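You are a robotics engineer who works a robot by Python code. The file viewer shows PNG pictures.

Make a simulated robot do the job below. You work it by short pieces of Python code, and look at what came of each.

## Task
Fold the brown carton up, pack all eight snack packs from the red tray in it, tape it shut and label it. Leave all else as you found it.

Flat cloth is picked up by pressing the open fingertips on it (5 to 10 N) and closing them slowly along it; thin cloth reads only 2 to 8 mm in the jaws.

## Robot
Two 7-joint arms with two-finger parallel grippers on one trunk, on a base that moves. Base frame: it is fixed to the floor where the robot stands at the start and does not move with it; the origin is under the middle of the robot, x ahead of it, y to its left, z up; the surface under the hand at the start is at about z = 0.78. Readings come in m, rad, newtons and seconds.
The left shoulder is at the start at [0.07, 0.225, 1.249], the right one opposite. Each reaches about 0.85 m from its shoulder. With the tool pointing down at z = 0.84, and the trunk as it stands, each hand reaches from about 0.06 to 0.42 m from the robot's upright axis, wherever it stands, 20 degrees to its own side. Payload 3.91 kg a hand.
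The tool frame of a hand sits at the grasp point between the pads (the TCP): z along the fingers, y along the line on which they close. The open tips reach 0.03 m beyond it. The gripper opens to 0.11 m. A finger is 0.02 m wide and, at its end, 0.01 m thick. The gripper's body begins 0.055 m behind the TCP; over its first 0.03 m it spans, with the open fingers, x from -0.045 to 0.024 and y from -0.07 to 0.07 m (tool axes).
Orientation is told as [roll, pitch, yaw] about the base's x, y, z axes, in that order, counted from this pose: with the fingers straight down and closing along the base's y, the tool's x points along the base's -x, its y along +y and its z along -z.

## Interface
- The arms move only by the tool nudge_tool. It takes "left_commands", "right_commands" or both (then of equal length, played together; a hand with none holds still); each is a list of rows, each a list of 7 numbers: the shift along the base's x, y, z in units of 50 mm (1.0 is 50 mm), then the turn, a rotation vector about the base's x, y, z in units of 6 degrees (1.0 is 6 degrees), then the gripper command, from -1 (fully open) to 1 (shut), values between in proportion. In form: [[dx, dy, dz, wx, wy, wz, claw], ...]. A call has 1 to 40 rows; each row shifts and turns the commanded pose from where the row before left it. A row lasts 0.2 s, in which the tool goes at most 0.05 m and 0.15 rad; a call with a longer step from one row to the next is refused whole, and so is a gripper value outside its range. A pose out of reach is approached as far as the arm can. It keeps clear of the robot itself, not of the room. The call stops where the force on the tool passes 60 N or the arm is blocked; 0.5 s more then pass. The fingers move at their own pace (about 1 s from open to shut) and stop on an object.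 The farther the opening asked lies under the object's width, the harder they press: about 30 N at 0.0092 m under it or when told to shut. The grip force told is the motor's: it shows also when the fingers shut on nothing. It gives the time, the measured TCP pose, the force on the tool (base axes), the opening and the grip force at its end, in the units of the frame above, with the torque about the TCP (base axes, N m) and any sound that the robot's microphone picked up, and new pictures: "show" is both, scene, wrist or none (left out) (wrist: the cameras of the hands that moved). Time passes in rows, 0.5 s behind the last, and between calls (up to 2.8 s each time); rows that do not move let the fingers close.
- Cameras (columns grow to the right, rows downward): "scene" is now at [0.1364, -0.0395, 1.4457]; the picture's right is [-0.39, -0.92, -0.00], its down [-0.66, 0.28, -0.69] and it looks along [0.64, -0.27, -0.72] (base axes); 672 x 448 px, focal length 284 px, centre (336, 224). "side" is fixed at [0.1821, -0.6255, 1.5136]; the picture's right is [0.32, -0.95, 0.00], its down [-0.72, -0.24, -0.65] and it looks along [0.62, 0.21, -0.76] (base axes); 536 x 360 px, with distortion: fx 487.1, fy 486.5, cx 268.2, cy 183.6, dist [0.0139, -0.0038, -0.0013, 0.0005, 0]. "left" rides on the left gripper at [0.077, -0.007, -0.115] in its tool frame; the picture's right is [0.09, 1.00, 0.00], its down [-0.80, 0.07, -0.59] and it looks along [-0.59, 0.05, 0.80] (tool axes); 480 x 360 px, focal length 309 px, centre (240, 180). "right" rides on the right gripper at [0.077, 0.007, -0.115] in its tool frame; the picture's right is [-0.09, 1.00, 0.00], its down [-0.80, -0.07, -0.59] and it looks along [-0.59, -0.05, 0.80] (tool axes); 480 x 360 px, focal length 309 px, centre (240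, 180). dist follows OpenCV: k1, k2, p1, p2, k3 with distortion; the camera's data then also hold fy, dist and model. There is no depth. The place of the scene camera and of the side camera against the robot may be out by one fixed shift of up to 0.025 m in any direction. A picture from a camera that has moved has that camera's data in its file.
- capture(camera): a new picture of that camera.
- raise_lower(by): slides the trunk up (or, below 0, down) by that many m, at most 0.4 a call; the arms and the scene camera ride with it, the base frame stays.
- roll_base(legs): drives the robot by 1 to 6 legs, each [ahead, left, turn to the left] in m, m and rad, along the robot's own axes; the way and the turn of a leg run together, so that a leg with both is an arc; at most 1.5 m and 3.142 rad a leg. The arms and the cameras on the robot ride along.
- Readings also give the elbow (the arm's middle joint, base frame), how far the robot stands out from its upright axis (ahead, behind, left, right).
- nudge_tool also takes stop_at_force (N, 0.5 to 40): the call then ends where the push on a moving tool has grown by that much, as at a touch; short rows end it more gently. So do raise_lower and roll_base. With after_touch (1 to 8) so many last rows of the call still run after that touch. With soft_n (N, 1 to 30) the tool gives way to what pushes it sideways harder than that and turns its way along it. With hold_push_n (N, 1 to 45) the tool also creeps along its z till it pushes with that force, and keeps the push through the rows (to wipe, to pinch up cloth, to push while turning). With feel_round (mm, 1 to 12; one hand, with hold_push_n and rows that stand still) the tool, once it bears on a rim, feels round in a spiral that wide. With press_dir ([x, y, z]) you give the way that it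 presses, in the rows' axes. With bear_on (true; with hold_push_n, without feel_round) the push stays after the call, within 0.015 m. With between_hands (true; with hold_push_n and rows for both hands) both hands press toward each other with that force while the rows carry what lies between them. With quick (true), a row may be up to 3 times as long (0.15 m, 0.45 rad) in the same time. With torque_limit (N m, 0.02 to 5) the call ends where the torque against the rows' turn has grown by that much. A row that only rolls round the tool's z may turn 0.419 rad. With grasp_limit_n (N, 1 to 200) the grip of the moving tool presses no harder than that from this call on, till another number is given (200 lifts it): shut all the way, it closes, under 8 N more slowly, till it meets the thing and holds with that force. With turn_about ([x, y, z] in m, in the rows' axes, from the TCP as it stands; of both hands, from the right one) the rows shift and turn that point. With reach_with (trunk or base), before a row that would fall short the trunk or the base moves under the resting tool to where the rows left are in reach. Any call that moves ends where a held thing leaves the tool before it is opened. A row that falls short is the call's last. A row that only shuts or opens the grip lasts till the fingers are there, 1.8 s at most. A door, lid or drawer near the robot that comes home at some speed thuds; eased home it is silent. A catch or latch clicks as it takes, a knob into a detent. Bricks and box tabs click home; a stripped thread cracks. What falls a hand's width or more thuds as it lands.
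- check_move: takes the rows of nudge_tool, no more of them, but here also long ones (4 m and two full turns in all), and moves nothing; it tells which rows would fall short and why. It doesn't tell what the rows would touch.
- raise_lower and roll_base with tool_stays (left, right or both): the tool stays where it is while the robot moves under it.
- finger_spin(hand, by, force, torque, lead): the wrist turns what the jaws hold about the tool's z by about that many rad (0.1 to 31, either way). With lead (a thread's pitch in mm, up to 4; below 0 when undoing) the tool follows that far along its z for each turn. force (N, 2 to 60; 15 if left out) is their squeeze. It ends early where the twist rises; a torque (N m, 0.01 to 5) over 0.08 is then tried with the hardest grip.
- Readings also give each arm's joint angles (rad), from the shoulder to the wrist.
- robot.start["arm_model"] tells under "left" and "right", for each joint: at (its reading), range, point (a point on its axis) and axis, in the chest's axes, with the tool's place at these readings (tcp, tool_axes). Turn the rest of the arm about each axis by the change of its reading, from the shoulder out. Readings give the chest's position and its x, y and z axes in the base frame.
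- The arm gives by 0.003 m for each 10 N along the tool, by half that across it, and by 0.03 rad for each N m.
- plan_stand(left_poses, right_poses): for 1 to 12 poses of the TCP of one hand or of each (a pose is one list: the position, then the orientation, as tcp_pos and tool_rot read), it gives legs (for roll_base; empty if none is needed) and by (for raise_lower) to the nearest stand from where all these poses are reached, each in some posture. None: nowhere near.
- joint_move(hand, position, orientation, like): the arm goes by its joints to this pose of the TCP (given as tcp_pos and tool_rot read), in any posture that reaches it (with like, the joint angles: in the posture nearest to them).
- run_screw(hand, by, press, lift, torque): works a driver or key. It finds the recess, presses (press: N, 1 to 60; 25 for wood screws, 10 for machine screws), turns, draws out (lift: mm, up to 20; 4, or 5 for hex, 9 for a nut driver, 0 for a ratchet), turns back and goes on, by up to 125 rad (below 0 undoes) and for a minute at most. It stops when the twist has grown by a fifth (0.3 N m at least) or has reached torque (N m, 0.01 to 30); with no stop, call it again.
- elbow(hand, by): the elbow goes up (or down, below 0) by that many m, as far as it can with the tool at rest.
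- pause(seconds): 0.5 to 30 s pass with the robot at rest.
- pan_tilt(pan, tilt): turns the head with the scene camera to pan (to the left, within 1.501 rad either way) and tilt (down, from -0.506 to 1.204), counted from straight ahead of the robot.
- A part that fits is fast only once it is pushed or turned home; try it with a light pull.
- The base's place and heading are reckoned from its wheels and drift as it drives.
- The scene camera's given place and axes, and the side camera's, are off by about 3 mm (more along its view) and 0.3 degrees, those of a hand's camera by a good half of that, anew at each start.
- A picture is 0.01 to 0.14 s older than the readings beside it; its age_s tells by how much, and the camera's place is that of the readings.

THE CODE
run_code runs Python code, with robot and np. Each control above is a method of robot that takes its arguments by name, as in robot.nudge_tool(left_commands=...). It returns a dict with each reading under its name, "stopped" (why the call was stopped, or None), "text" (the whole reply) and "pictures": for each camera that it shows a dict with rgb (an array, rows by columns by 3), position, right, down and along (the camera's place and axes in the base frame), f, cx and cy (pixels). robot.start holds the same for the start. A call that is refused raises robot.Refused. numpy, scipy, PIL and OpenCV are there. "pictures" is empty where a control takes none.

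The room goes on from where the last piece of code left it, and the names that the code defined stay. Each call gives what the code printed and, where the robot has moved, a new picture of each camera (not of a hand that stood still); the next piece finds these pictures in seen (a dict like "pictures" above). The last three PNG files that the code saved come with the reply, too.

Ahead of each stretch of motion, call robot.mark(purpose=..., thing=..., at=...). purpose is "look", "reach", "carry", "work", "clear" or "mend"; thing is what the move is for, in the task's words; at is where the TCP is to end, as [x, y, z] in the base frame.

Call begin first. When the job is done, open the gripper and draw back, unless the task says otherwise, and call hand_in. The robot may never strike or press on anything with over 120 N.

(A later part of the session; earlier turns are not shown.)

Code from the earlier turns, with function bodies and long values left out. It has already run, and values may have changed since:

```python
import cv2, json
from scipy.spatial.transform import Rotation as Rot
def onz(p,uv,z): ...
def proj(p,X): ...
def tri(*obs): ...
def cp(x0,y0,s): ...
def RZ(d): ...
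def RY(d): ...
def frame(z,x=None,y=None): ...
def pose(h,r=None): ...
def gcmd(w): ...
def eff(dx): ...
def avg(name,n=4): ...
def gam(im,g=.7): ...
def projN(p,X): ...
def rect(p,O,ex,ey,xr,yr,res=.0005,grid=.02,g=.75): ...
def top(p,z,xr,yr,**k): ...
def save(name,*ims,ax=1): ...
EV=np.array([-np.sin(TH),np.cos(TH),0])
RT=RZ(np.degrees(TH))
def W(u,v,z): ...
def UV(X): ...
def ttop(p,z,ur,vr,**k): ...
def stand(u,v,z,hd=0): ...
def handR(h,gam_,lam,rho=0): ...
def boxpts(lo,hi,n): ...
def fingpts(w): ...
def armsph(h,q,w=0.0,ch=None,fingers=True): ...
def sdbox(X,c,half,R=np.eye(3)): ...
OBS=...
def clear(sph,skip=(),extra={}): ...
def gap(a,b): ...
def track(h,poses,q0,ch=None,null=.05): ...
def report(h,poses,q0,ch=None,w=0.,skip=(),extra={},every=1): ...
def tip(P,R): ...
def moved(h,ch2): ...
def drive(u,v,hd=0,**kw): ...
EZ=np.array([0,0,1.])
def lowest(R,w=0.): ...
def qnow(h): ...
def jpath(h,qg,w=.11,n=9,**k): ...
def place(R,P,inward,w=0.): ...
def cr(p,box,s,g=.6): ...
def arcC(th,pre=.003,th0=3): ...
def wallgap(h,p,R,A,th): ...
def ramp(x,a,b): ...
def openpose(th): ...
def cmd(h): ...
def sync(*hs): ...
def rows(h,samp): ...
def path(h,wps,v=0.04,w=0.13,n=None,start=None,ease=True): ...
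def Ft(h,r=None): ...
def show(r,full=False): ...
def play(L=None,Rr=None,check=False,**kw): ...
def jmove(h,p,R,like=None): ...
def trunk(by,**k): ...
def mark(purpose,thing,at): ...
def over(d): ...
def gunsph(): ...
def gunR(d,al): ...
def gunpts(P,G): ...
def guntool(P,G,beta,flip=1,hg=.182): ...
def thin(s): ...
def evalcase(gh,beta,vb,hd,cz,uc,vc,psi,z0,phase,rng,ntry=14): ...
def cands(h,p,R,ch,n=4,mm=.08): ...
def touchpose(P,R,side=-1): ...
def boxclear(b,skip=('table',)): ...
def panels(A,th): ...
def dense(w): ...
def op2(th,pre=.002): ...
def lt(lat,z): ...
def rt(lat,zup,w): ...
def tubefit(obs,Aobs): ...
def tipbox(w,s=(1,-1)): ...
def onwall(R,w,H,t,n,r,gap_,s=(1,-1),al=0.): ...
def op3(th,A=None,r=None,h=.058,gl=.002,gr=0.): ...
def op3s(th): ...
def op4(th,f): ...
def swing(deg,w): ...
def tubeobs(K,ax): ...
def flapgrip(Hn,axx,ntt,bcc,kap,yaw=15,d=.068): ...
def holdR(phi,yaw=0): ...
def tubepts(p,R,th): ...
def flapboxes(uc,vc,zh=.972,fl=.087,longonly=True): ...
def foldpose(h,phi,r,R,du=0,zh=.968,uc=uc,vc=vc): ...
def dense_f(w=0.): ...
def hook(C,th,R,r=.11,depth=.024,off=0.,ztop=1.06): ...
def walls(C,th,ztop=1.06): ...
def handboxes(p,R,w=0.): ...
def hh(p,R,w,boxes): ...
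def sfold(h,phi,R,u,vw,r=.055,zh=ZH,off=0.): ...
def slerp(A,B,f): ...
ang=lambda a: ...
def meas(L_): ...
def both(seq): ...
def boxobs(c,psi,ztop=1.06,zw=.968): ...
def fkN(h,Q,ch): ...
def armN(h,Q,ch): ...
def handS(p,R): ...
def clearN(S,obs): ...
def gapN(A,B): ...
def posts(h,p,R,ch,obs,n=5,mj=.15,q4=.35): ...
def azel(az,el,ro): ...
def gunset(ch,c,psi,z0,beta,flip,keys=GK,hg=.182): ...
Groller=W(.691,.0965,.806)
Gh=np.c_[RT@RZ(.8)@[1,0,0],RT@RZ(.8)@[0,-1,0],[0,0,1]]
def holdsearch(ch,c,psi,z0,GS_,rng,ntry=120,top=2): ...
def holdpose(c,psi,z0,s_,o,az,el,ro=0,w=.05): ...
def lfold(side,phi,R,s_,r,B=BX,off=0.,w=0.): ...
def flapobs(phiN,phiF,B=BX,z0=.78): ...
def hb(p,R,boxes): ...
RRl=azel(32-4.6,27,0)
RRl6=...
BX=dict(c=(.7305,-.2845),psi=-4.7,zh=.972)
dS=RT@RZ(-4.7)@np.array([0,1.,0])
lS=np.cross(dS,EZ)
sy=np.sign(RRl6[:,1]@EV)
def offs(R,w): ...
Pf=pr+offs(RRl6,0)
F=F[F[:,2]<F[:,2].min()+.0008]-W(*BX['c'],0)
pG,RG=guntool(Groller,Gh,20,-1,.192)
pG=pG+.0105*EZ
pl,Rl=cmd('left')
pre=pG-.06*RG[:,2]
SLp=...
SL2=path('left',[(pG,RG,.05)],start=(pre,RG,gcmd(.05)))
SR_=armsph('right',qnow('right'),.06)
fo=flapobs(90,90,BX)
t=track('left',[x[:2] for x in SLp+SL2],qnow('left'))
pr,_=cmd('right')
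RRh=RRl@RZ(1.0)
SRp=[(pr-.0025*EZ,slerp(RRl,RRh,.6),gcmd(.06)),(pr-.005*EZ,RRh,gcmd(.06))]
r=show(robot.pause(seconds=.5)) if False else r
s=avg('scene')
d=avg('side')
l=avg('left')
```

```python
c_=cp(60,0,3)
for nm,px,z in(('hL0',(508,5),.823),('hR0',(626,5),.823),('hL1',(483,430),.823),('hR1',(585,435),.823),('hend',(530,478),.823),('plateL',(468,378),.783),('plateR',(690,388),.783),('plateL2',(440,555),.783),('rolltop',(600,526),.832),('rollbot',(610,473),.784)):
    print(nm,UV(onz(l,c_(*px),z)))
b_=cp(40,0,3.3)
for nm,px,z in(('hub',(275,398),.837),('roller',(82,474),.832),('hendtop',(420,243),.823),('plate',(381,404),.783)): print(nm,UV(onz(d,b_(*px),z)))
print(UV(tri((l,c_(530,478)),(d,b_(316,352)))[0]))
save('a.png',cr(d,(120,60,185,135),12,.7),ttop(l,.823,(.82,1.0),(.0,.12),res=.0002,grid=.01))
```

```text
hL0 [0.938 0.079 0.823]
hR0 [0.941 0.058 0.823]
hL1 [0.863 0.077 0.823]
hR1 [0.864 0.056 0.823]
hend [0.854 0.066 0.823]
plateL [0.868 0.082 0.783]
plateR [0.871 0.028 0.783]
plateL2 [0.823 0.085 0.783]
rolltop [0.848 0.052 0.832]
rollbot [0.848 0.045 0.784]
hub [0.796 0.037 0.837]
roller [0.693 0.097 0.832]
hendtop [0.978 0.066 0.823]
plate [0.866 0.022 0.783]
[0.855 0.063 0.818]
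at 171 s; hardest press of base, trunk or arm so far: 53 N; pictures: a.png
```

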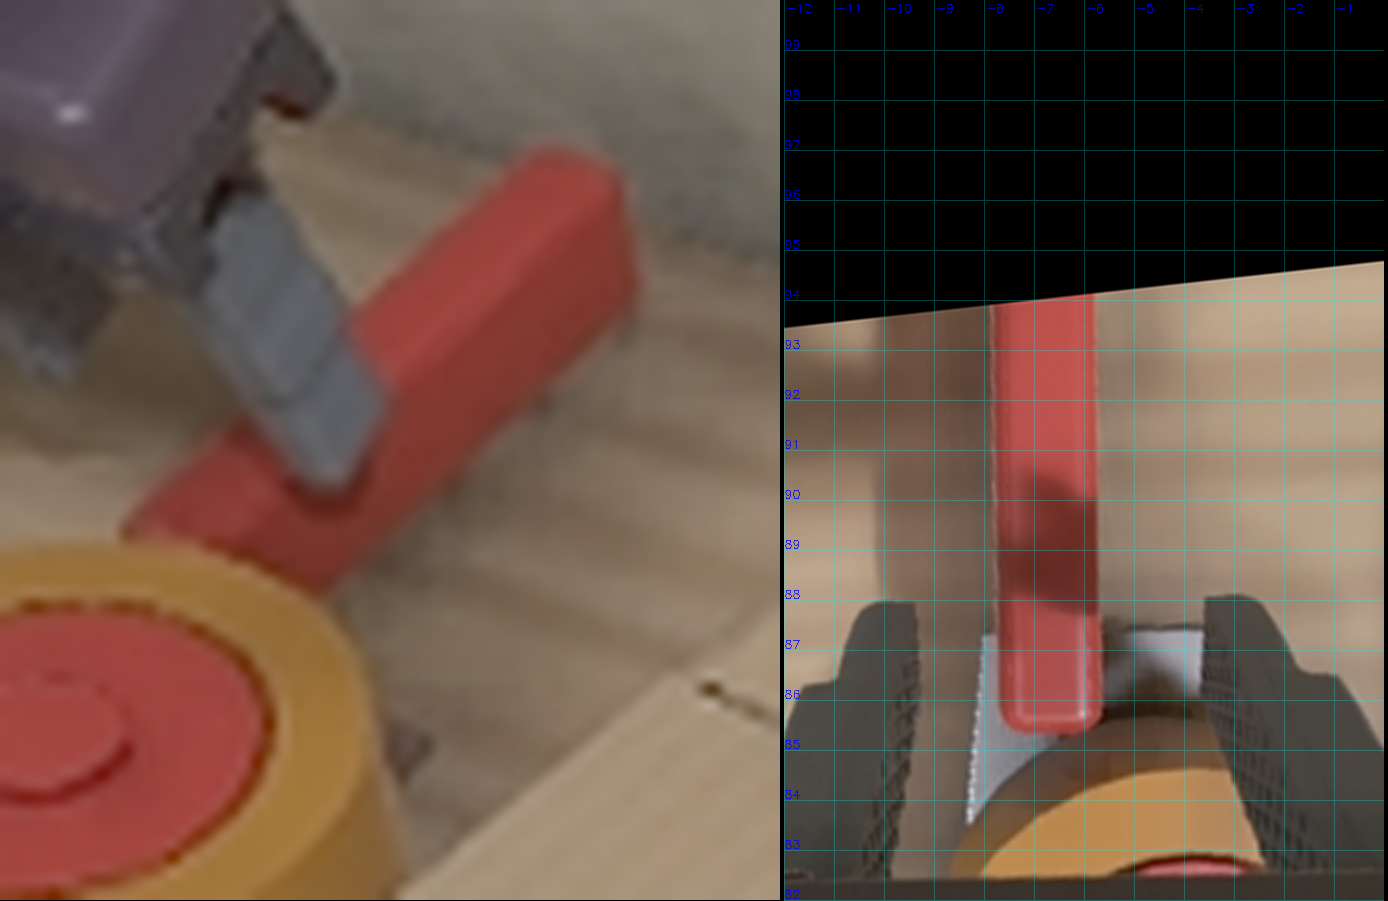

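```python
pG=W(.887,.0655,.820)
SL2=path('left',[(pG,RG,.05)],v=.022)
mark('reach','tape gun',pG)
r=play(SL2+[(pG,RG,1.)],None,grasp_limit_n=5)
s=avg('scene');d=avg('side');l=avg('left')
save('a.png',cr(s,(170,140,300,270),6,.8),cr(d,(50,30,200,180),6,.8))
```

```text
t 174.4 stopped None | base [0.0618, -0.2696, -0.459] chest z 1.1928
  left uvz [0.89  0.066 0.821] z [ 0.34  0.   -0.94] F [-1.1 -0.5  1. ] T [ 0.16 -0.04  0.04] w 0.022 gf 7.4 q [ 1.45  0.64 -2.19  0.48 -0.75  0.42 -1.11]
  right uvz [ 0.714 -0.263  0.995] z [ 0.8   0.41 -0.43] F [-0.3 -0.4 15.1] T [-0.11 -0.46  0.  ] w 0.06 gf 0.0 q [ 0.96  0.24 -1.14  1.6  -0.39 -0.7   1.16]
  dev left [2.6 0.1 0.5] mm 0.2 deg
at 174 s; hardest press of base, trunk or arm so far: 53 N; pictures: scene, left, side, a.png
```

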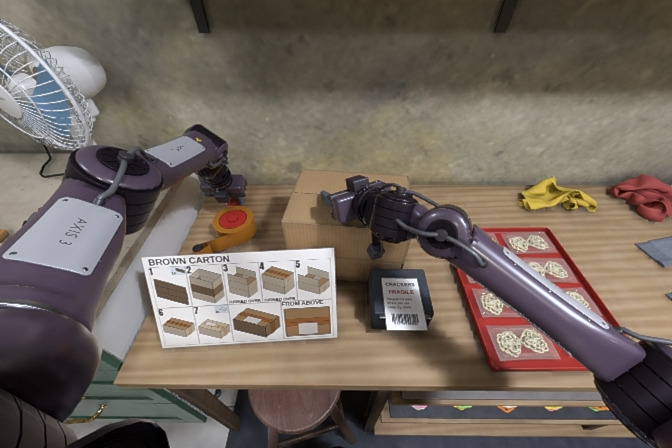

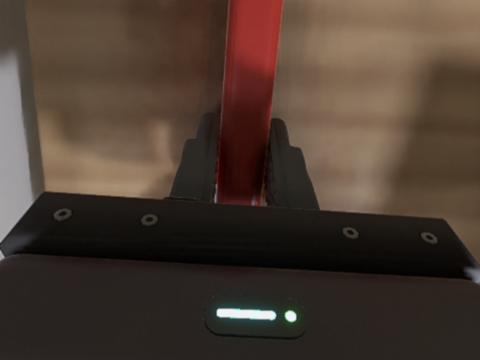

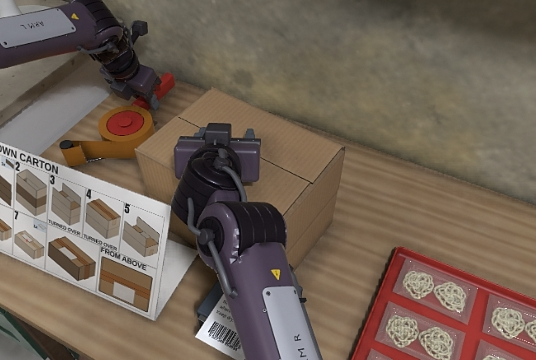

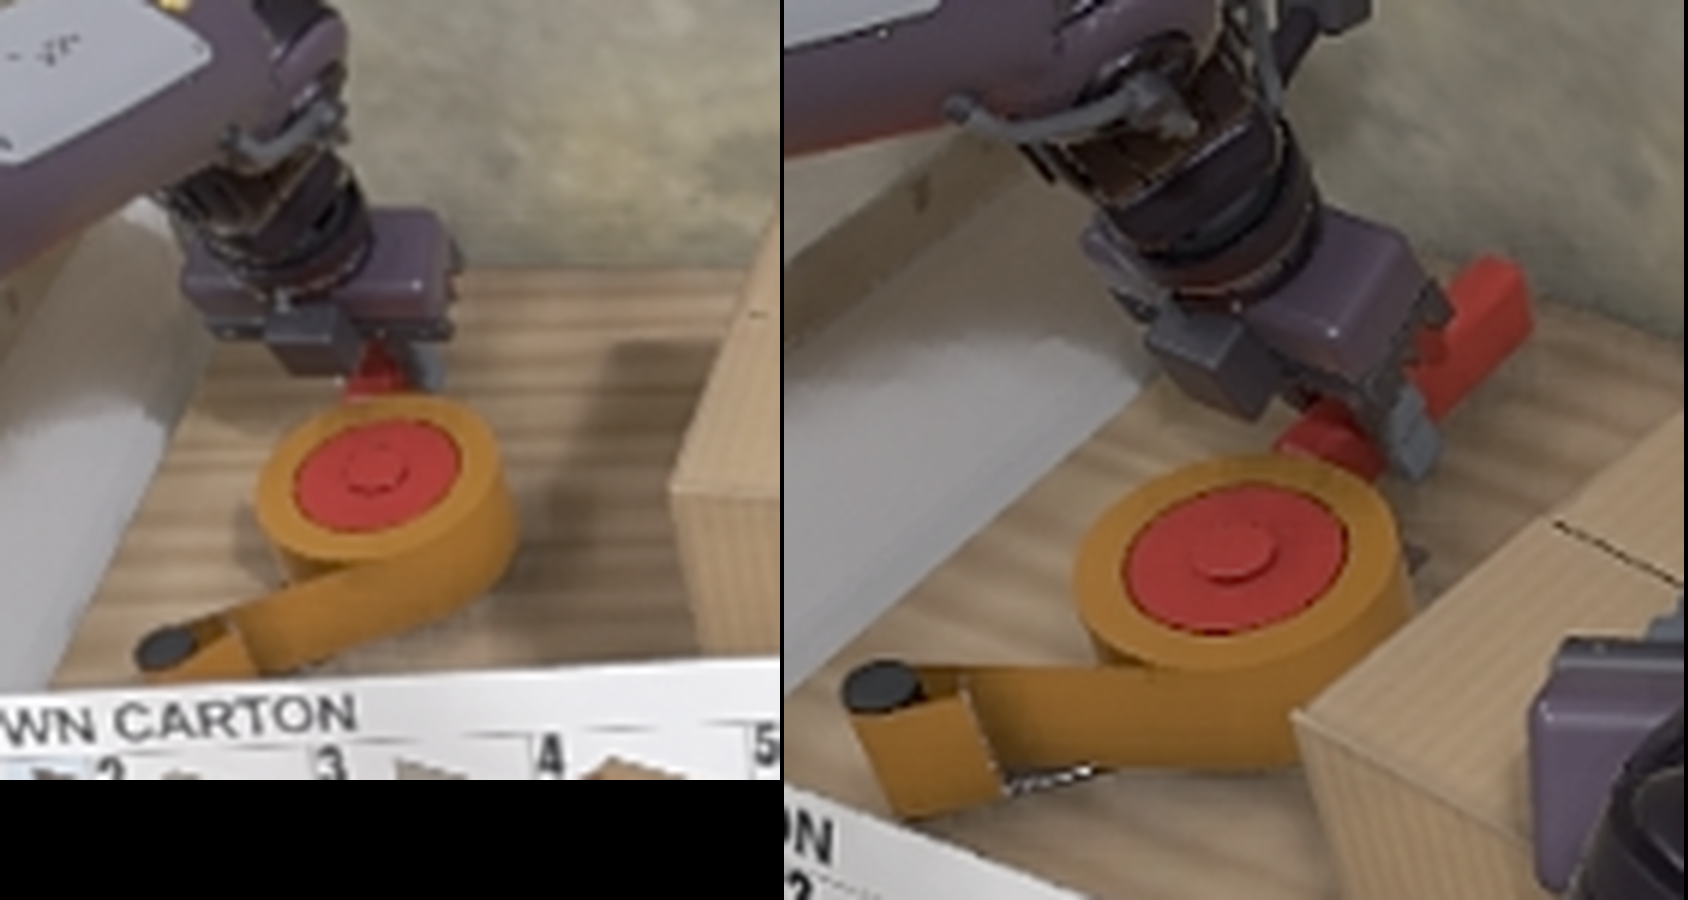

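```python
sync('left');p0,_=cmd('left')
def arc(de): a0=np.radians(7.4);a=a0+np.radians(de);return p0+W(.2168*(np.cos(a)-np.cos(a0)),0,.2168*(np.sin(a)-np.sin(a0)))
SLp=[(arc(x),RG,1.) for x in(2,6,11,16,21,26,30)]
mark('carry','tape gun',SLp[-1][0])
r=play(SLp+[SLp[-1]]*2,None)
s=avg('scene');d=avg('side');l=avg('left')
save('a.png',cr(s,(150,100,300,270),5,.8),cr(d,(30,0,200,180),5,.8))
```

```text
t 176.3 stopped None | base [0.0618, -0.2696, -0.459] chest z 1.1928
  left uvz [0.845 0.067 0.924] z [ 0.34  0.01 -0.94] F [-0.3 -0.1 -2.8] T [ 0.14 -0.09 -0.02] w 0.0221 gf 6.3 q [ 1.81  0.95 -2.13  1.03 -1.    0.16 -1.13]
  right uvz [ 0.714 -0.263  0.995] z [ 0.8   0.41 -0.43] F [ 0.  -0.1 15.1] T [-0.15 -0.42 -0.01] w 0.06 gf 0.1 q [ 0.96  0.24 -1.14  1.6  -0.39 -0.7   1.16]
  dev left [-1.5  1.7  0. ] mm 0.5 deg
at 176 s; hardest press of base, trunk or arm so far: 53 N; pictures: scene, left, side, a.png
```

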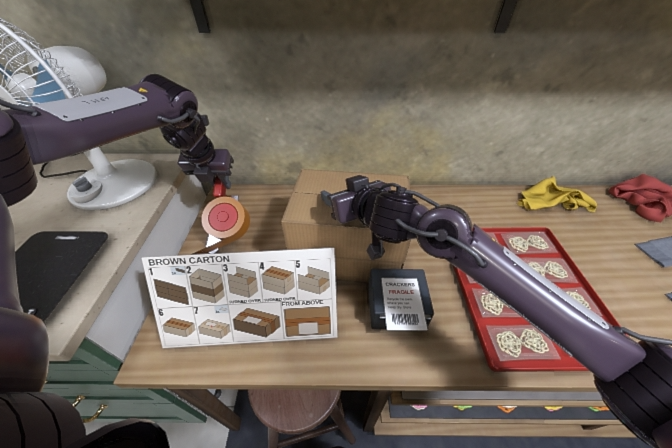

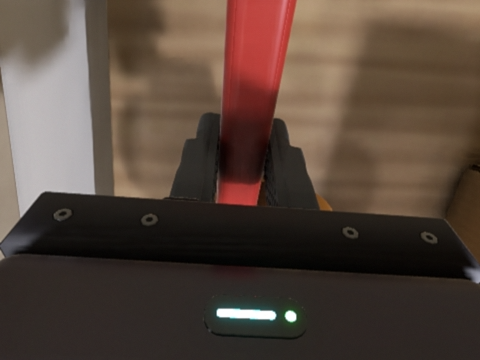

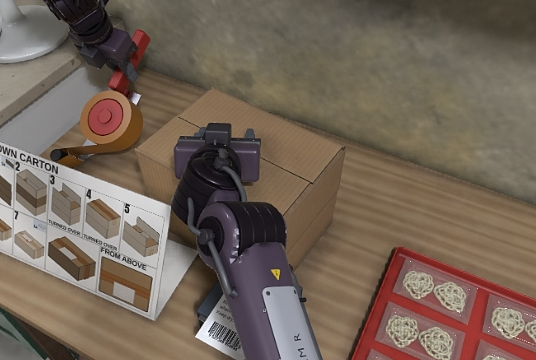

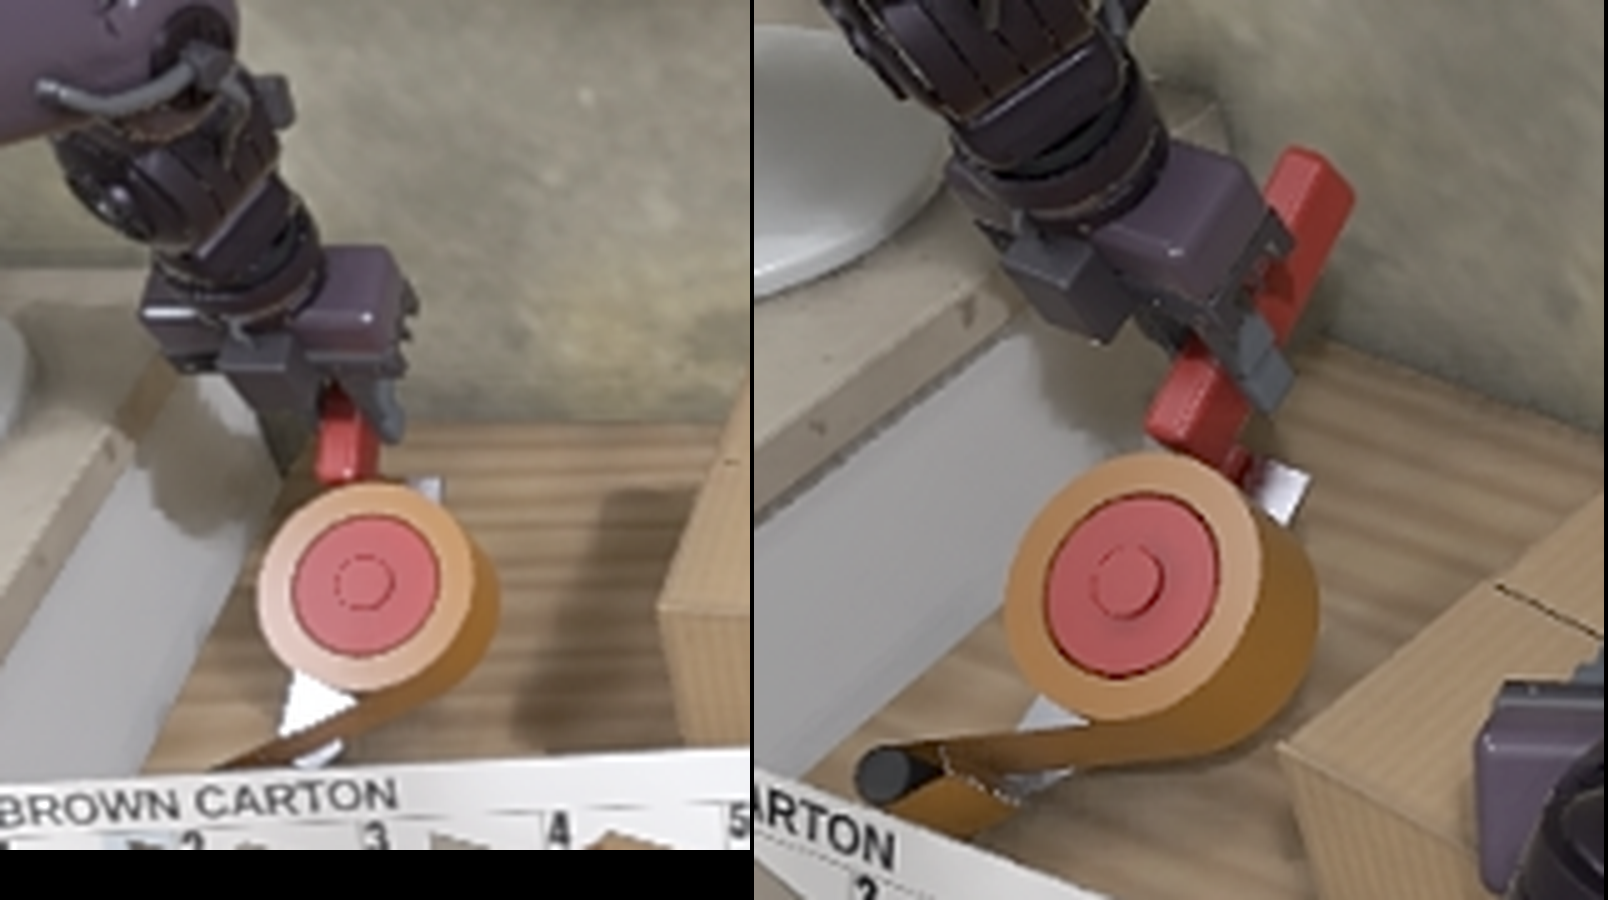

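```python
SLp=[(arc(x),RG,1.) for x in(33,38,43,48,52,53)]
r=play(SLp+[SLp[-1]]*2,None)
r=play([SLp[-1]]*3,None,grasp_limit_n=200)
s=avg('scene');d=avg('side');l=avg('left')
save('a.png',cr(s,(150,80,300,270),5,.8),cr(d,(10,0,180,190),5,.8))
```

```text
t 178.0 stopped None | base [0.0618, -0.2696, -0.459] chest z 1.1945
  left uvz [0.78  0.065 0.982] z [ 0.34  0.01 -0.94] F [-0.3  0.  -2.8] T [ 0.08 -0.1   0.01] w 0.0221 gf 7.1 q [ 2.05  1.18 -2.13  1.4  -1.19  0.03 -1.07]
  right uvz [ 0.713 -0.263  0.995] z [ 0.8   0.41 -0.43] F [-0.4 -0.1 15.2] T [-0.11 -0.42  0.01] w 0.06 gf 0.0 q [ 0.95  0.24 -1.14  1.6  -0.39 -0.7   1.16]
  dev left [-1.6 -0.3  0.5] mm 0.2 deg
t 178.9 stopped None | base [0.0619, -0.2696, -0.459] chest z 1.1945
  left uvz [0.78  0.065 0.982] z [ 0.34  0.01 -0.94] F [-0.2 -0.1 -1.9] T [0.05 0.02 0.01] w 0.0218 gf 30.0 q [ 2.05  1.18 -2.13  1.4  -1.19  0.03 -1.07]
  right uvz [ 0.713 -0.263  0.995] z [ 0.8   0.41 -0.43] F [-0.2  0.2 14.8] T [-0.16 -0.43 -0.03] w 0.0597 gf 0.0 q [ 0.95  0.24 -1.15  1.6  -0.39 -0.7   1.16]
  dev left [-1.3 -0.4  0.4] mm 0.2 deg
at 179 s; hardest press of base, trunk or arm so far: 53 N; pictures: scene, left, side, a.png
```

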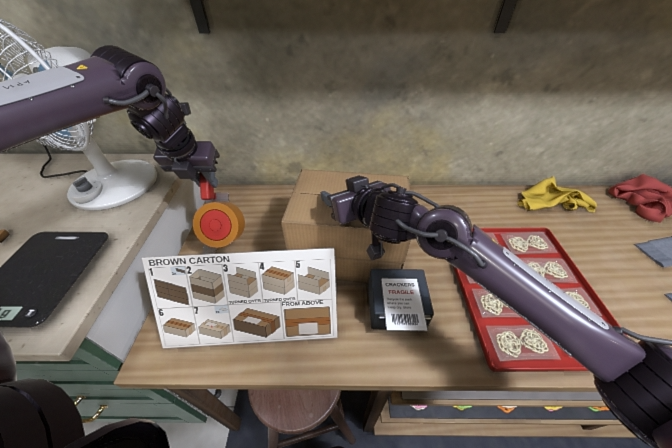

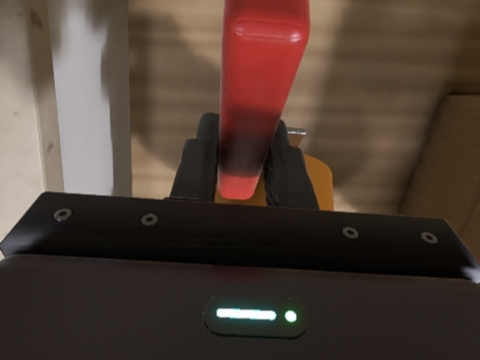

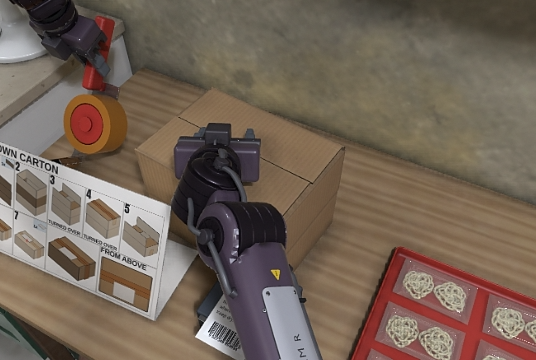

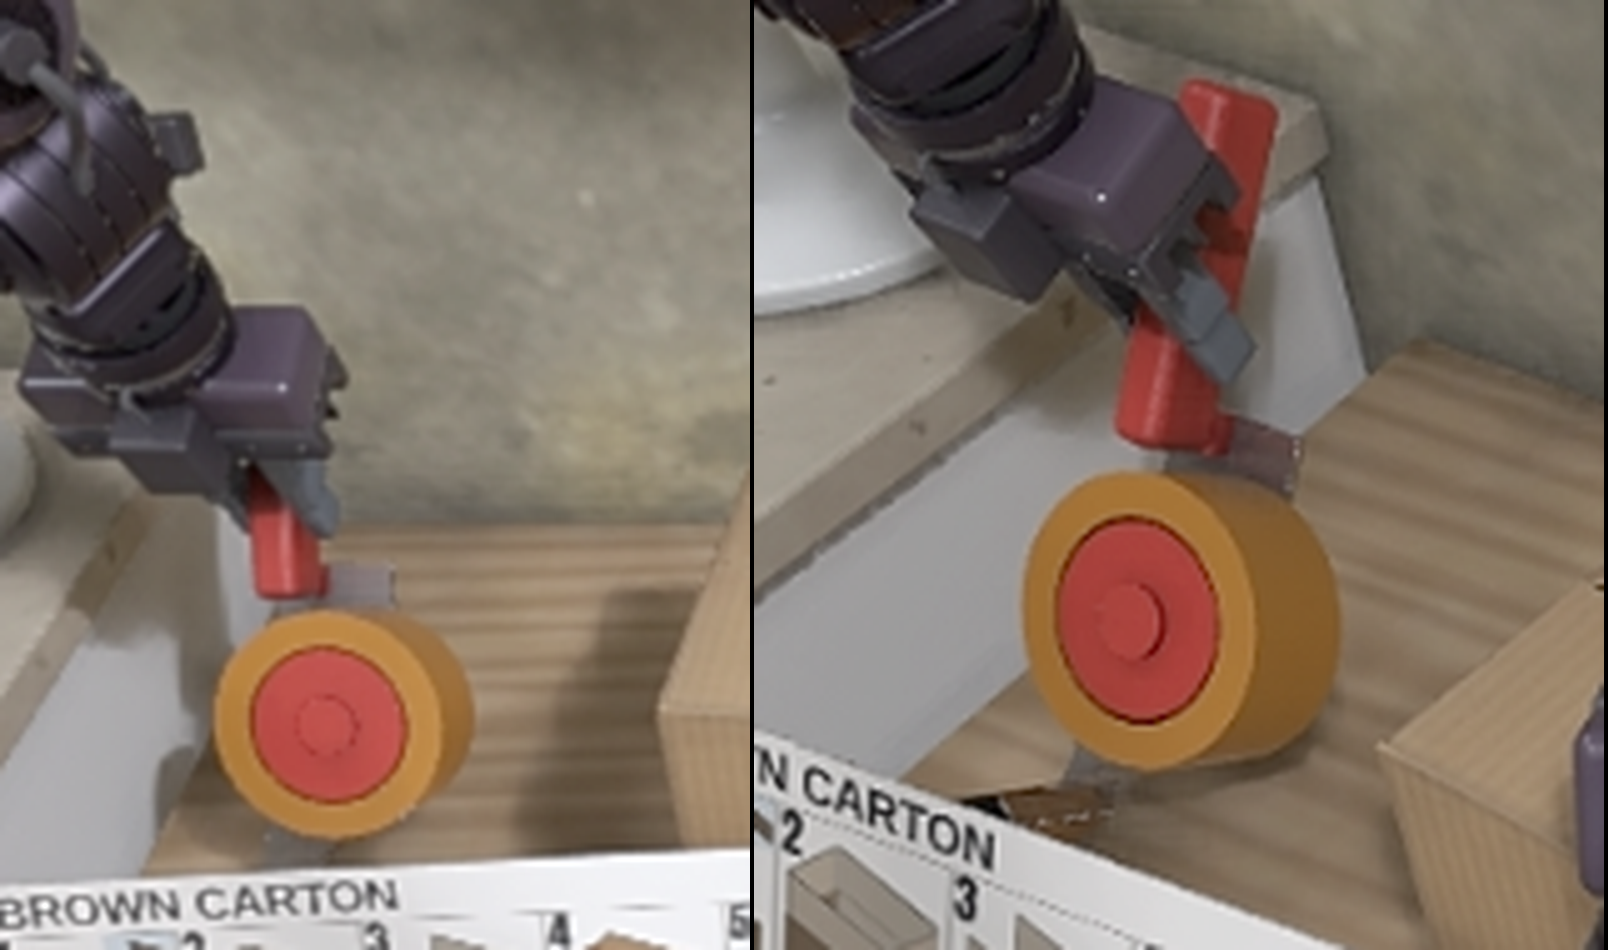

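```python
from scipy.optimize import least_squares
SH_=.0325   # handle's s
def gun_in_tool(beta,hg,wg):
    """gun frame (cols h,s,w) and roller centre in the tool frame; the TCP sits at (hg,SH_,wg) of the gun"""
    b=np.radians(beta);Rt=frame([np.sin(b),0,np.cos(b)],x=[1,0,0])   # right-handed helper frame (h,s,-w)
    G=Rt.T@np.diag([1,1,-1.]);return G,-G@np.array([hg,SH_,wg])
def gunw(p,R,par):
    G,o=gun_in_tool(*par);return p+R@o,R@G
def gmodel():
    t=np.linspace(0,2*np.pi,40);c=lambda h,s,w,r:np.c_[h+r*np.cos(t),s+r*np.sin(t),w+0*t]
    E=[c(.1045,.0595,.025,.053),c(.1045,.0595,-.023,.053),c(.1045,.0595,.031,.014),c(0,0,.026,.012),c(0,0,-.024,.012)]
    for w in(.017,-.017): E.append(np.array([[.163,SH_-.011,w],[.288,SH_-.011,w],[.288,SH_+.011,w],[.163,SH_+.011,w],[.163,SH_-.011,w]]))
    E.append(np.array([[.011,.022,.025],[.011,.022,-.024]]))
    return E
def overlay(pic,box,sc,P,G,g=.8,extra=()):
    im=cr(pic,box,sc,g).copy()
    for E in [P+E@G.T for E in gmodel()]+list(extra):
        uv=np.array([proj(pic,X) for X in E]);uv=((uv+.5-box[:2])*sc)
        if np.abs(uv).max()<1e4: cv2.polylines(im,[uv.round().astype(np.int32)],False,(0,255,0),1,cv2.LINE_AA)
    return im
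# check the model at home
Ph=W(.692,.097,.8065)
P,G=gunw(W(.89,.066,.821),RG,(20,.198,.0145));print(UV(P),(RT.T@G).round(2))
p,R=pose('left')
a_=cp(150,80,5);b_=cp(10,0,5)
obs=[(s,a_(327,724),(.1045,.0595,.031)),(d,b_(1131-754,621),(.1045,.0595,.031)),(l,(267,33),(.288,SH_,.017)),(l,(237,196),(.163,SH_,.017)),(d,b_(1146-754,440),(.163,SH_+.004,.017)),(d,b_(1272-754,108),(.288,SH_+.011,-.015))]
def res(x):
    P,G=gunw(p,R,x);return np.concatenate([(proj(c,P+G@np.array(X))-uv)*np.linalg.norm(P+G@np.array(X)-c['position'])/c['f']*1000 for c,uv,X in obs])
f=least_squares(res,[-33,.2,.01],x_scale=[10,.01,.01]);print(f.x,f.fun.round(1));GP=f.x
P,G=gunw(p,R,GP);print(UV(P))
save('a.png',overlay(s,(150,80,300,270),5,P,G),overlay(d,(10,0,180,190),5,P,G));save('b.png',overlay(l,(120,0,360,240),3,P,G))
```

```text
[0.692 0.096 0.806] [[ 1.    0.01 -0.  ]
 [ 0.01 -1.   -0.  ]
 [ 0.    0.    1.  ]]
[-35.998   0.215   0.023] [-5.1 -0.2  0.7 -1.  -2.3  0.2 -2.9 -6.4 -3.8  1.1 -1.5  0.5]
[0.678 0.097 0.791]
at 179 s; hardest press of base, trunk or arm so far: 53 N; pictures: a.png, b.png
```

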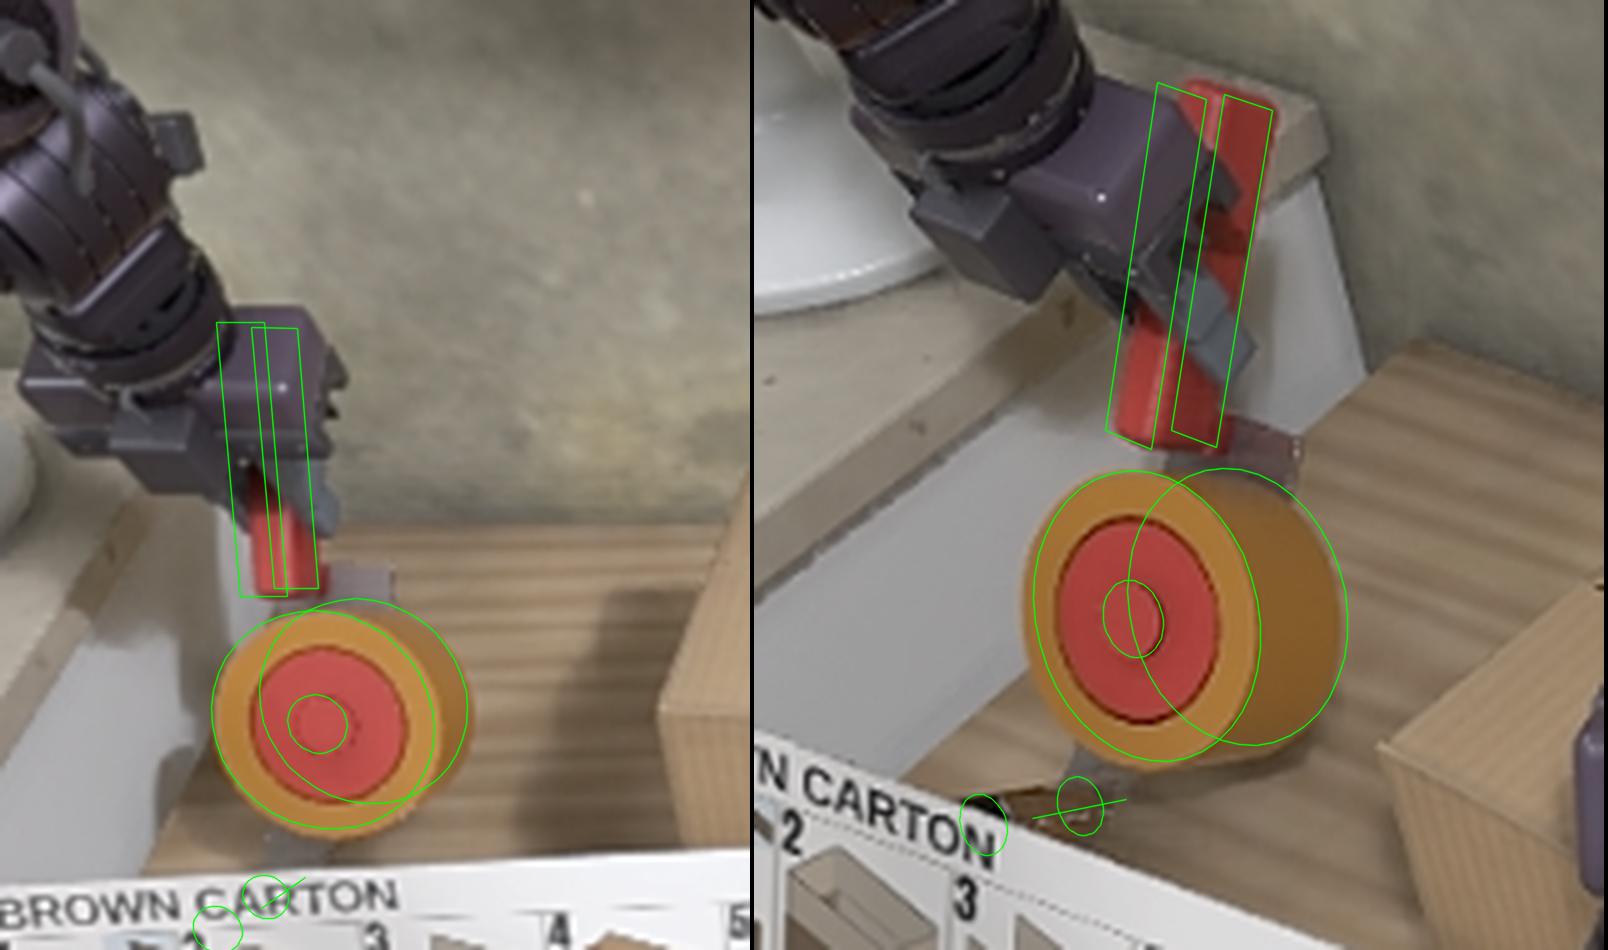

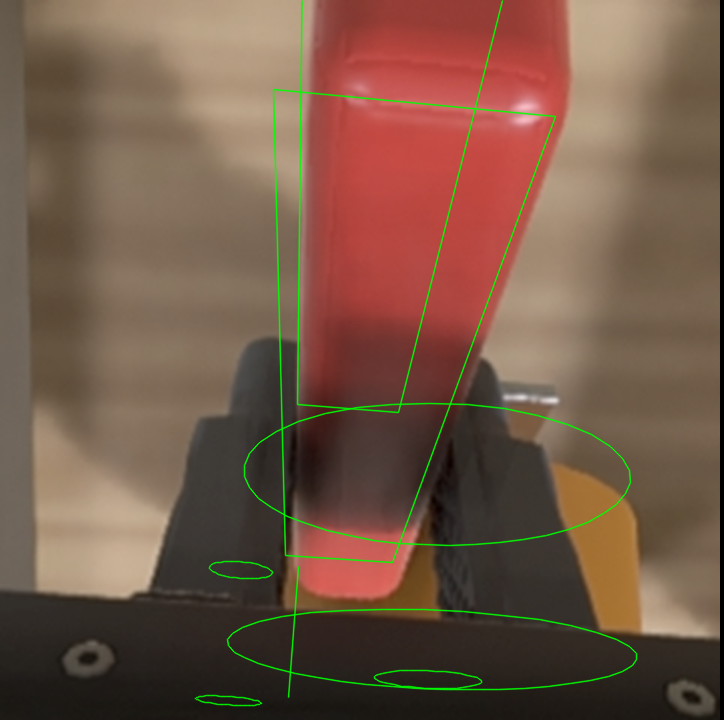

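```python
GP=np.array([-33.5,.211,.021])
def toolfor(P,G,par=None):
    Gt,o=gun_in_tool(*(GP if par is None else par));R=G@Gt.T;return P-R@o,R
BX=dict(c=(.7305,-.284),psi=-4.8,zh=.972);ZT=.974
dS=RT@RZ(BX['psi'])@np.array([0,1.,0]);lS=np.cross(dS,EZ)
def gk(s_,z,al,o=0.,B=None,zt=None):
    B=B or BX;d_=RT@RZ(B['psi'])@np.array([0,1.,0])
    return W(*B['c'],zt or ZT)+s_*d_+o*np.cross(d_,EZ)+z*EZ,gunR(d_,al)
def gpath(keys,start,v=.04,w=.12,n=None,ease=True):
    """interpolate in tool space between gun key poses"""
    return path('left',[(*toolfor(*k),0.) for k in keys],v=v,w=w,n=n,start=start,ease=ease)
def gcheck(S,q0,other,skip=('gun','gun2','handle'),fo=None,every=1):
    t=track('left',[x[:2] for x in S],q0)
    for i,(x,(q,e)) in enumerate(zip(S,t)):
        if i%every and i!=len(S)-1: continue
        P,G=gunw(x[0],x[1],GP);gp=gunpts(P,G);sp=armsph('left',q,.022)
        print(i,UV(x[0]),'roller',UV(P),q.round(2),'e%.3f'%e,clear(sp,skip,fo or {}),'gun',clear(gp,skip,fo or {}),'vsR %.3f %.3f'%(gap(sp,other),gap(gp,other)))
    return t
P0,G0=gunw(*cmd('left'),GP)
Ga=slerp(G0,gunR(dS,70),.35);Gb=slerp(G0,gunR(dS,70),.8)
keys=[(P0+W(.02,-.008,.055),slerp(G0,gunR(dS,70),.12)),(W(.745,.02,.94),Ga),(W(.775,-.10,1.02),Gb),gk(0,.058,68,.055),gk(-.12,.055,76,.04),gk(-.165,.02,84,.01),gk(-.172,-.035,85,0)]
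SLp=gpath(keys,(*cmd('left'),1.),v=.042)
SR_=armsph('right',qnow('right'),.06);fo={'box':flapobs(90,90,BX)['box']}
t=gcheck(SLp,qnow('left'),SR_,fo=fo)
r=play(SLp,None,check=True)
```

```text
0 [0.784 0.066 1.001] roller [0.679 0.094 0.816] [ 2.1   1.2  -2.11  1.42 -1.22  0.03 -1.07] e0.000 (0.038, 'fan') gun (0.016, 'table') vsR 0.213 0.206
1 [0.788 0.066 1.041] roller [0.692 0.089 0.851] [ 2.17  1.22 -2.08  1.42 -1.27  0.03 -1.08] e0.000 (0.036, 'fan') gun (0.051, 'table') vsR 0.222 0.196
2 [0.796 0.049 1.077] roller [0.709 0.067 0.881] [ 2.21  1.19 -2.04  1.42 -1.29  0.04 -1.05] e0.000 (0.05, 'fan') gun (0.082, 'table') vsR 0.215 0.174
3 [0.804 0.031 1.112] roller [0.728 0.042 0.912] [ 2.25  1.16 -2.01  1.42 -1.3   0.05 -1.02] e0.000 (0.038, 'shelf') gun (0.101, 'box') vsR 0.214 0.156
4 [0.811 0.012 1.146] roller [0.746 0.017 0.942] [ 2.28  1.12 -1.97  1.41 -1.3   0.06 -0.98] e0.000 (0.029, 'shelf') gun (0.095, 'box') vsR 0.218 0.146
5 [ 0.802 -0.016  1.174] roller [ 0.755 -0.021  0.965] [ 2.31  1.16 -1.93  1.53 -1.27  0.02 -0.88] e0.000 (0.02, 'br3') gun (0.077, 'box') vsR 0.212 0.128
6 [ 0.793 -0.043  1.203] roller [ 0.765 -0.06   0.991] [ 2.34  1.18 -1.89  1.63 -1.24 -0.03 -0.78] e0.000 (0.007, 'shelf') gun (0.074, 'box') vsR 0.212 0.109
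7 [ 0.784 -0.07   1.231] roller [ 0.774 -0.098  1.018] [ 2.36  1.18 -1.85  1.71 -1.21 -0.07 -0.69] e0.000 (-0.009, 'shelf') gun (0.062, 'box') vsR 0.220 0.107
8 [ 0.78  -0.11   1.234] roller [ 0.777 -0.143  1.022] [ 2.35  1.13 -1.84  1.76 -1.17 -0.12 -0.58] e0.000 (-0.005, 'shelf') gun (0.038, 'box') vsR 0.208 0.075
9 [ 0.777 -0.15   1.236] roller [ 0.78  -0.189  1.025] [ 2.32  1.05 -1.83  1.8  -1.14 -0.17 -0.47] e0.000 (-0.005, 'shelf') gun (0.039, 'box') vsR 0.196 0.048
10 [ 0.773 -0.19   1.238] roller [ 0.782 -0.234  1.028] [ 2.3   0.97 -1.82  1.81 -1.12 -0.22 -0.37] e0.000 (0.001, 'shelf') gun (0.042, 'box') vsR 0.182 0.045
11 [ 0.769 -0.23   1.239] roller [ 0.785 -0.28   1.031] [ 2.28  0.88 -1.82  1.81 -1.1  -0.28 -0.27] e0.000 (0.008, 'shelf') gun (0.046, 'box') vsR 0.167 0.032
12 [ 0.763 -0.27   1.24 ] roller [ 0.78  -0.314  1.031] [ 2.27  0.75 -1.81  1.77 -1.13 -0.3  -0.2 ] e0.000 (0.006, 'shelf') gun (0.046, 'box') vsR 0.156 0.032
13 [ 0.755 -0.31   1.241] roller [ 0.773 -0.346  1.03 ] [ 2.27  0.6  -1.8   1.71 -1.18 -0.31 -0.14] e0.000 (0.008, 'shelf') gun (0.045, 'box') vsR 0.149 0.032
14 [ 0.748 -0.349  1.241] roller [ 0.766 -0.378  1.029] [ 2.26  0.46 -1.8   1.62 -1.22 -0.31 -0.09] e0.000 (0.015, 'shelf') gun (0.044, 'box') vsR 0.139 0.043
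15 [ 0.74  -0.389  1.24 ] roller [ 0.759 -0.409  1.028] [ 2.26  0.31 -1.8   1.52 -1.25 -0.3  -0.07] e0.000 (0.023, 'shelf') gun (0.043, 'box') vsR 0.129 0.060
16 [ 0.723 -0.422  1.224] roller [ 0.743 -0.428  1.011] [ 2.25  0.18 -1.81  1.46 -1.3  -0.3  -0.03] e0.000 (0.045, 'shelf') gun (0.028, 'box') vsR 0.109 0.072
17 [ 0.706 -0.455  1.209] roller [ 0.728 -0.448  0.995] [ 2.23  0.04 -1.82  1.37 -1.35 -0.29 -0.01] e0.000 (0.068, 'shelf') gun (0.029, 'box') vsR 0.095 0.081
18 [ 0.698 -0.464  1.172] roller [ 0.72  -0.453  0.958] [ 2.18 -0.   -1.85  1.4  -1.34 -0.34  0.05] e0.000 (0.099, 'shelf') gun (0.028, 'box') vsR 0.066 0.093
19 [ 0.694 -0.468  1.152] roller [ 0.716 -0.455  0.939] [ 2.16 -0.02 -1.87  1.41 -1.34 -0.36  0.08] e0.000 (0.117, 'shelf') gun (0.03, 'box') vsR 0.050 0.095
every row is in reach
at 179 s; hardest press of base, trunk or arm so far: 53 N; pictures: scene, side
```

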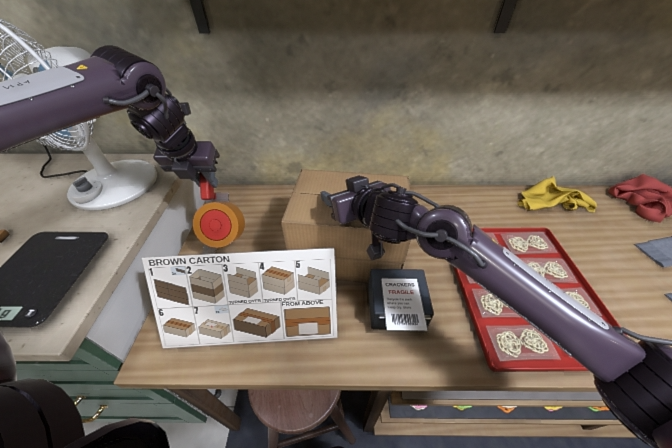

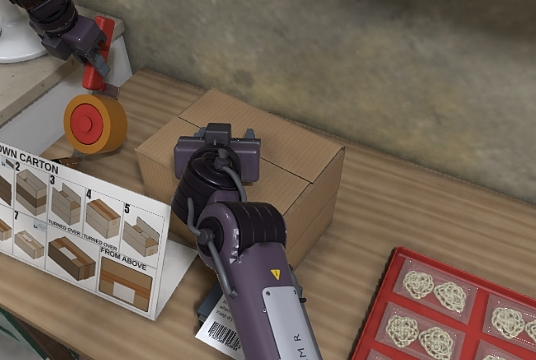

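```python
def lean(k,de): return k[0],Rot.from_rotvec(np.radians(-de)*dS).as_matrix()@k[1]
Gm=lean(gk(0,0,52),8)[1];print(UV(Gm[:,0]))
keys=[(P0+W(.015,-.008,.055),slerp(G0,Gm,.12)),(W(.735,.0,.93),slerp(G0,Gm,.5)),(W(.772,-.115,1.005),slerp(G0,Gm,.9)),lean(gk(0,.05,54,.055),8),lean(gk(-.11,.046,66,.042),7),lean(gk(-.168,.02,80,.012),2),gk(-.172,-.03,84,0)]
SLp=gpath(keys,(*cmd('left'),1.),v=.042)
t=gcheck(SLp,qnow('left'),SR_,fo=fo)
```

```text
[-0.058  0.623  0.78 ]
0 [0.781 0.068 1.002] roller [0.677 0.094 0.816] [ 2.11  1.22 -2.11  1.43 -1.22  0.03 -1.08] e0.000 (0.035, 'fan') gun (0.015, 'table') vsR 0.216 0.207
1 [0.781 0.073 1.042] roller [0.687 0.089 0.85 ] [ 2.19  1.27 -2.07  1.45 -1.27  0.04 -1.09] e0.000 (0.025, 'fan') gun (0.05, 'table') vsR 0.228 0.200
2 [0.778 0.065 1.072] roller [0.7   0.064 0.872] [ 2.24  1.34 -2.02  1.52 -1.25  0.04 -1.06] e0.000 (0.028, 'fan') gun (0.073, 'table') vsR 0.226 0.180
3 [0.776 0.054 1.1  ] roller [0.715 0.037 0.895] [ 2.28  1.41 -1.98  1.6  -1.23  0.03 -1.01] e0.000 (0.032, 'fan') gun (0.092, 'fan') vsR 0.225 0.162
4 [0.773 0.043 1.128] roller [0.73  0.009 0.921] [ 2.32  1.46 -1.95  1.66 -1.19  0.03 -0.97] e0.000 (0.035, 'fan') gun (0.098, 'fan') vsR 0.228 0.152
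5 [0.767 0.028 1.149] roller [ 0.742 -0.023  0.942] [ 2.34  1.53 -1.92  1.75 -1.12  0.02 -0.91] e0.000 (0.047, 'fan') gun (0.081, 'box') vsR 0.226 0.134
6 [0.76  0.011 1.166] roller [ 0.754 -0.057  0.963] [ 2.35  1.59 -1.9   1.85 -1.04 -0.01 -0.84] e0.000 (0.052, 'br3') gun (0.073, 'box') vsR 0.222 0.114
7 [ 0.753 -0.007  1.183] roller [ 0.764 -0.091  0.986] [ 2.35  1.64 -1.9   1.94 -0.95 -0.05 -0.78] e0.000 (0.054, 'br3') gun (0.055, 'box') vsR 0.220 0.105
8 [ 0.748 -0.031  1.197] roller [ 0.773 -0.127  1.006] [ 2.35  1.66 -1.91  2.02 -0.86 -0.1  -0.72] e0.000 (0.058, 'br3') gun (0.033, 'box') vsR 0.214 0.081
9 [ 0.748 -0.072  1.2  ] roller [ 0.776 -0.169  1.011] [ 2.34  1.58 -1.93  2.07 -0.81 -0.19 -0.62] e0.000 (0.064, 'shelf') gun (0.025, 'box') vsR 0.191 0.049
10 [ 0.747 -0.113  1.203] roller [ 0.779 -0.212  1.015] [ 2.33  1.47 -1.95  2.1  -0.77 -0.28 -0.52] e0.000 (0.063, 'shelf') gun (0.029, 'box') vsR 0.170 0.033
11 [ 0.747 -0.154  1.206] roller [ 0.783 -0.254  1.02 ] [ 2.31  1.35 -1.96  2.11 -0.74 -0.36 -0.42] e0.000 (0.063, 'shelf') gun (0.034, 'box') vsR 0.149 0.027
12 [ 0.745 -0.195  1.21 ] roller [ 0.784 -0.294  1.024] [ 2.29  1.21 -1.95  2.1  -0.74 -0.44 -0.31] e0.000 (0.062, 'shelf') gun (0.037, 'box') vsR 0.128 0.022
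13 [ 0.739 -0.236  1.213] roller [ 0.778 -0.324  1.022] [ 2.29  1.04 -1.93  2.08 -0.84 -0.49 -0.18] e0.000 (0.06, 'shelf') gun (0.035, 'box') vsR 0.114 0.027
14 [ 0.732 -0.276  1.217] roller [ 0.772 -0.353  1.021] [ 2.29  0.86 -1.91  2.02 -0.95 -0.51 -0.06] e0.000 (0.06, 'shelf') gun (0.034, 'box') vsR 0.107 0.034
15 [ 0.725 -0.317  1.22 ] roller [ 0.766 -0.382  1.02 ] [ 2.29  0.68 -1.89  1.94 -1.04 -0.51  0.04] e0.000 (0.062, 'shelf') gun (0.033, 'box') vsR 0.104 0.044
16 [ 0.718 -0.357  1.219] roller [ 0.757 -0.407  1.014] [ 2.29  0.5  -1.87  1.84 -1.14 -0.47  0.11] e0.000 (0.066, 'shelf') gun (0.028, 'box') vsR 0.094 0.051
17 [ 0.71  -0.397  1.213] roller [ 0.744 -0.428  1.004] [ 2.28  0.32 -1.85  1.7  -1.22 -0.41  0.12] e0.000 (0.071, 'shelf') gun (0.021, 'box') vsR 0.084 0.065
18 [ 0.702 -0.437  1.208] roller [ 0.731 -0.448  0.996] [ 2.26  0.13 -1.85  1.53 -1.29 -0.34  0.1 ] e0.000 (0.077, 'shelf') gun (0.029, 'box') vsR 0.082 0.083
19 [ 0.697 -0.457  1.176] roller [ 0.721 -0.454  0.963] [ 2.22  0.03 -1.88  1.46 -1.31 -0.33  0.1 ] e0.000 (0.098, 'shelf') gun (0.029, 'box') vsR 0.063 0.092
20 [ 0.694 -0.464  1.157] roller [ 0.716 -0.455  0.944] [ 2.19 -0.01 -1.9   1.44 -1.31 -0.33  0.1 ] e0.000 (0.112, 'shelf') gun (0.03, 'box') vsR 0.052 0.094
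at 179 s; hardest press of base, trunk or arm so far: 53 N; pictures: none, as the robot has not moved
```

```python
keys=[(P0+W(.015,-.022,.052),slerp(G0,Gm,.12)),(W(.735,-.012,.93),slerp(G0,Gm,.5)),(W(.774,-.12,1.01),slerp(G0,Gm,.9)),lean(gk(0,.057,54,.06),8),lean(gk(-.11,.05,66,.045),7),lean(gk(-.17,.022,80,.012),2),gk(-.168,-.03,84,0)]
SLp=gpath(keys,(*cmd('left'),1.),v=.042)
mark('carry','tape gun: to the end wall of the carton',SLp[-1][0])
r=play(SLp+[SLp[-1]]*2,None)
s=avg('scene');d=avg('side');l=avg('left');rr=avg('right')
P,G=gunw(*pose('left'),GP)
save('a.png',overlay(s,(300,0,560,300),3.3,P,G),overlay(d,(200,0,460,300),3.3,P,G))
```

```text
t 184.2 stopped None | base [0.0618, -0.2696, -0.459] chest z 1.1948
  left uvz [ 0.693 -0.46   1.156] z [ 0.82 -0.12 -0.55] F [ 0.2 -0.1 -4.4] T [ 0.12  0.04 -0.02] w 0.0218 gf 30.0 q [ 2.22 -0.   -1.94  1.46 -1.28 -0.3   0.12]
  right uvz [ 0.714 -0.263  0.995] z [ 0.8   0.41 -0.43] F [-0.1 -0.4 15.6] T [-0.14 -0.45 -0.01] w 0.0603 gf 0.2 q [ 0.96  0.24 -1.16  1.59 -0.39 -0.7   1.17]
  dev left [-1.8 -0.6 -1.2] mm 0.4 deg
at 184 s; hardest press of base, trunk or arm so far: 53 N; pictures: scene, left, side, a.png
```

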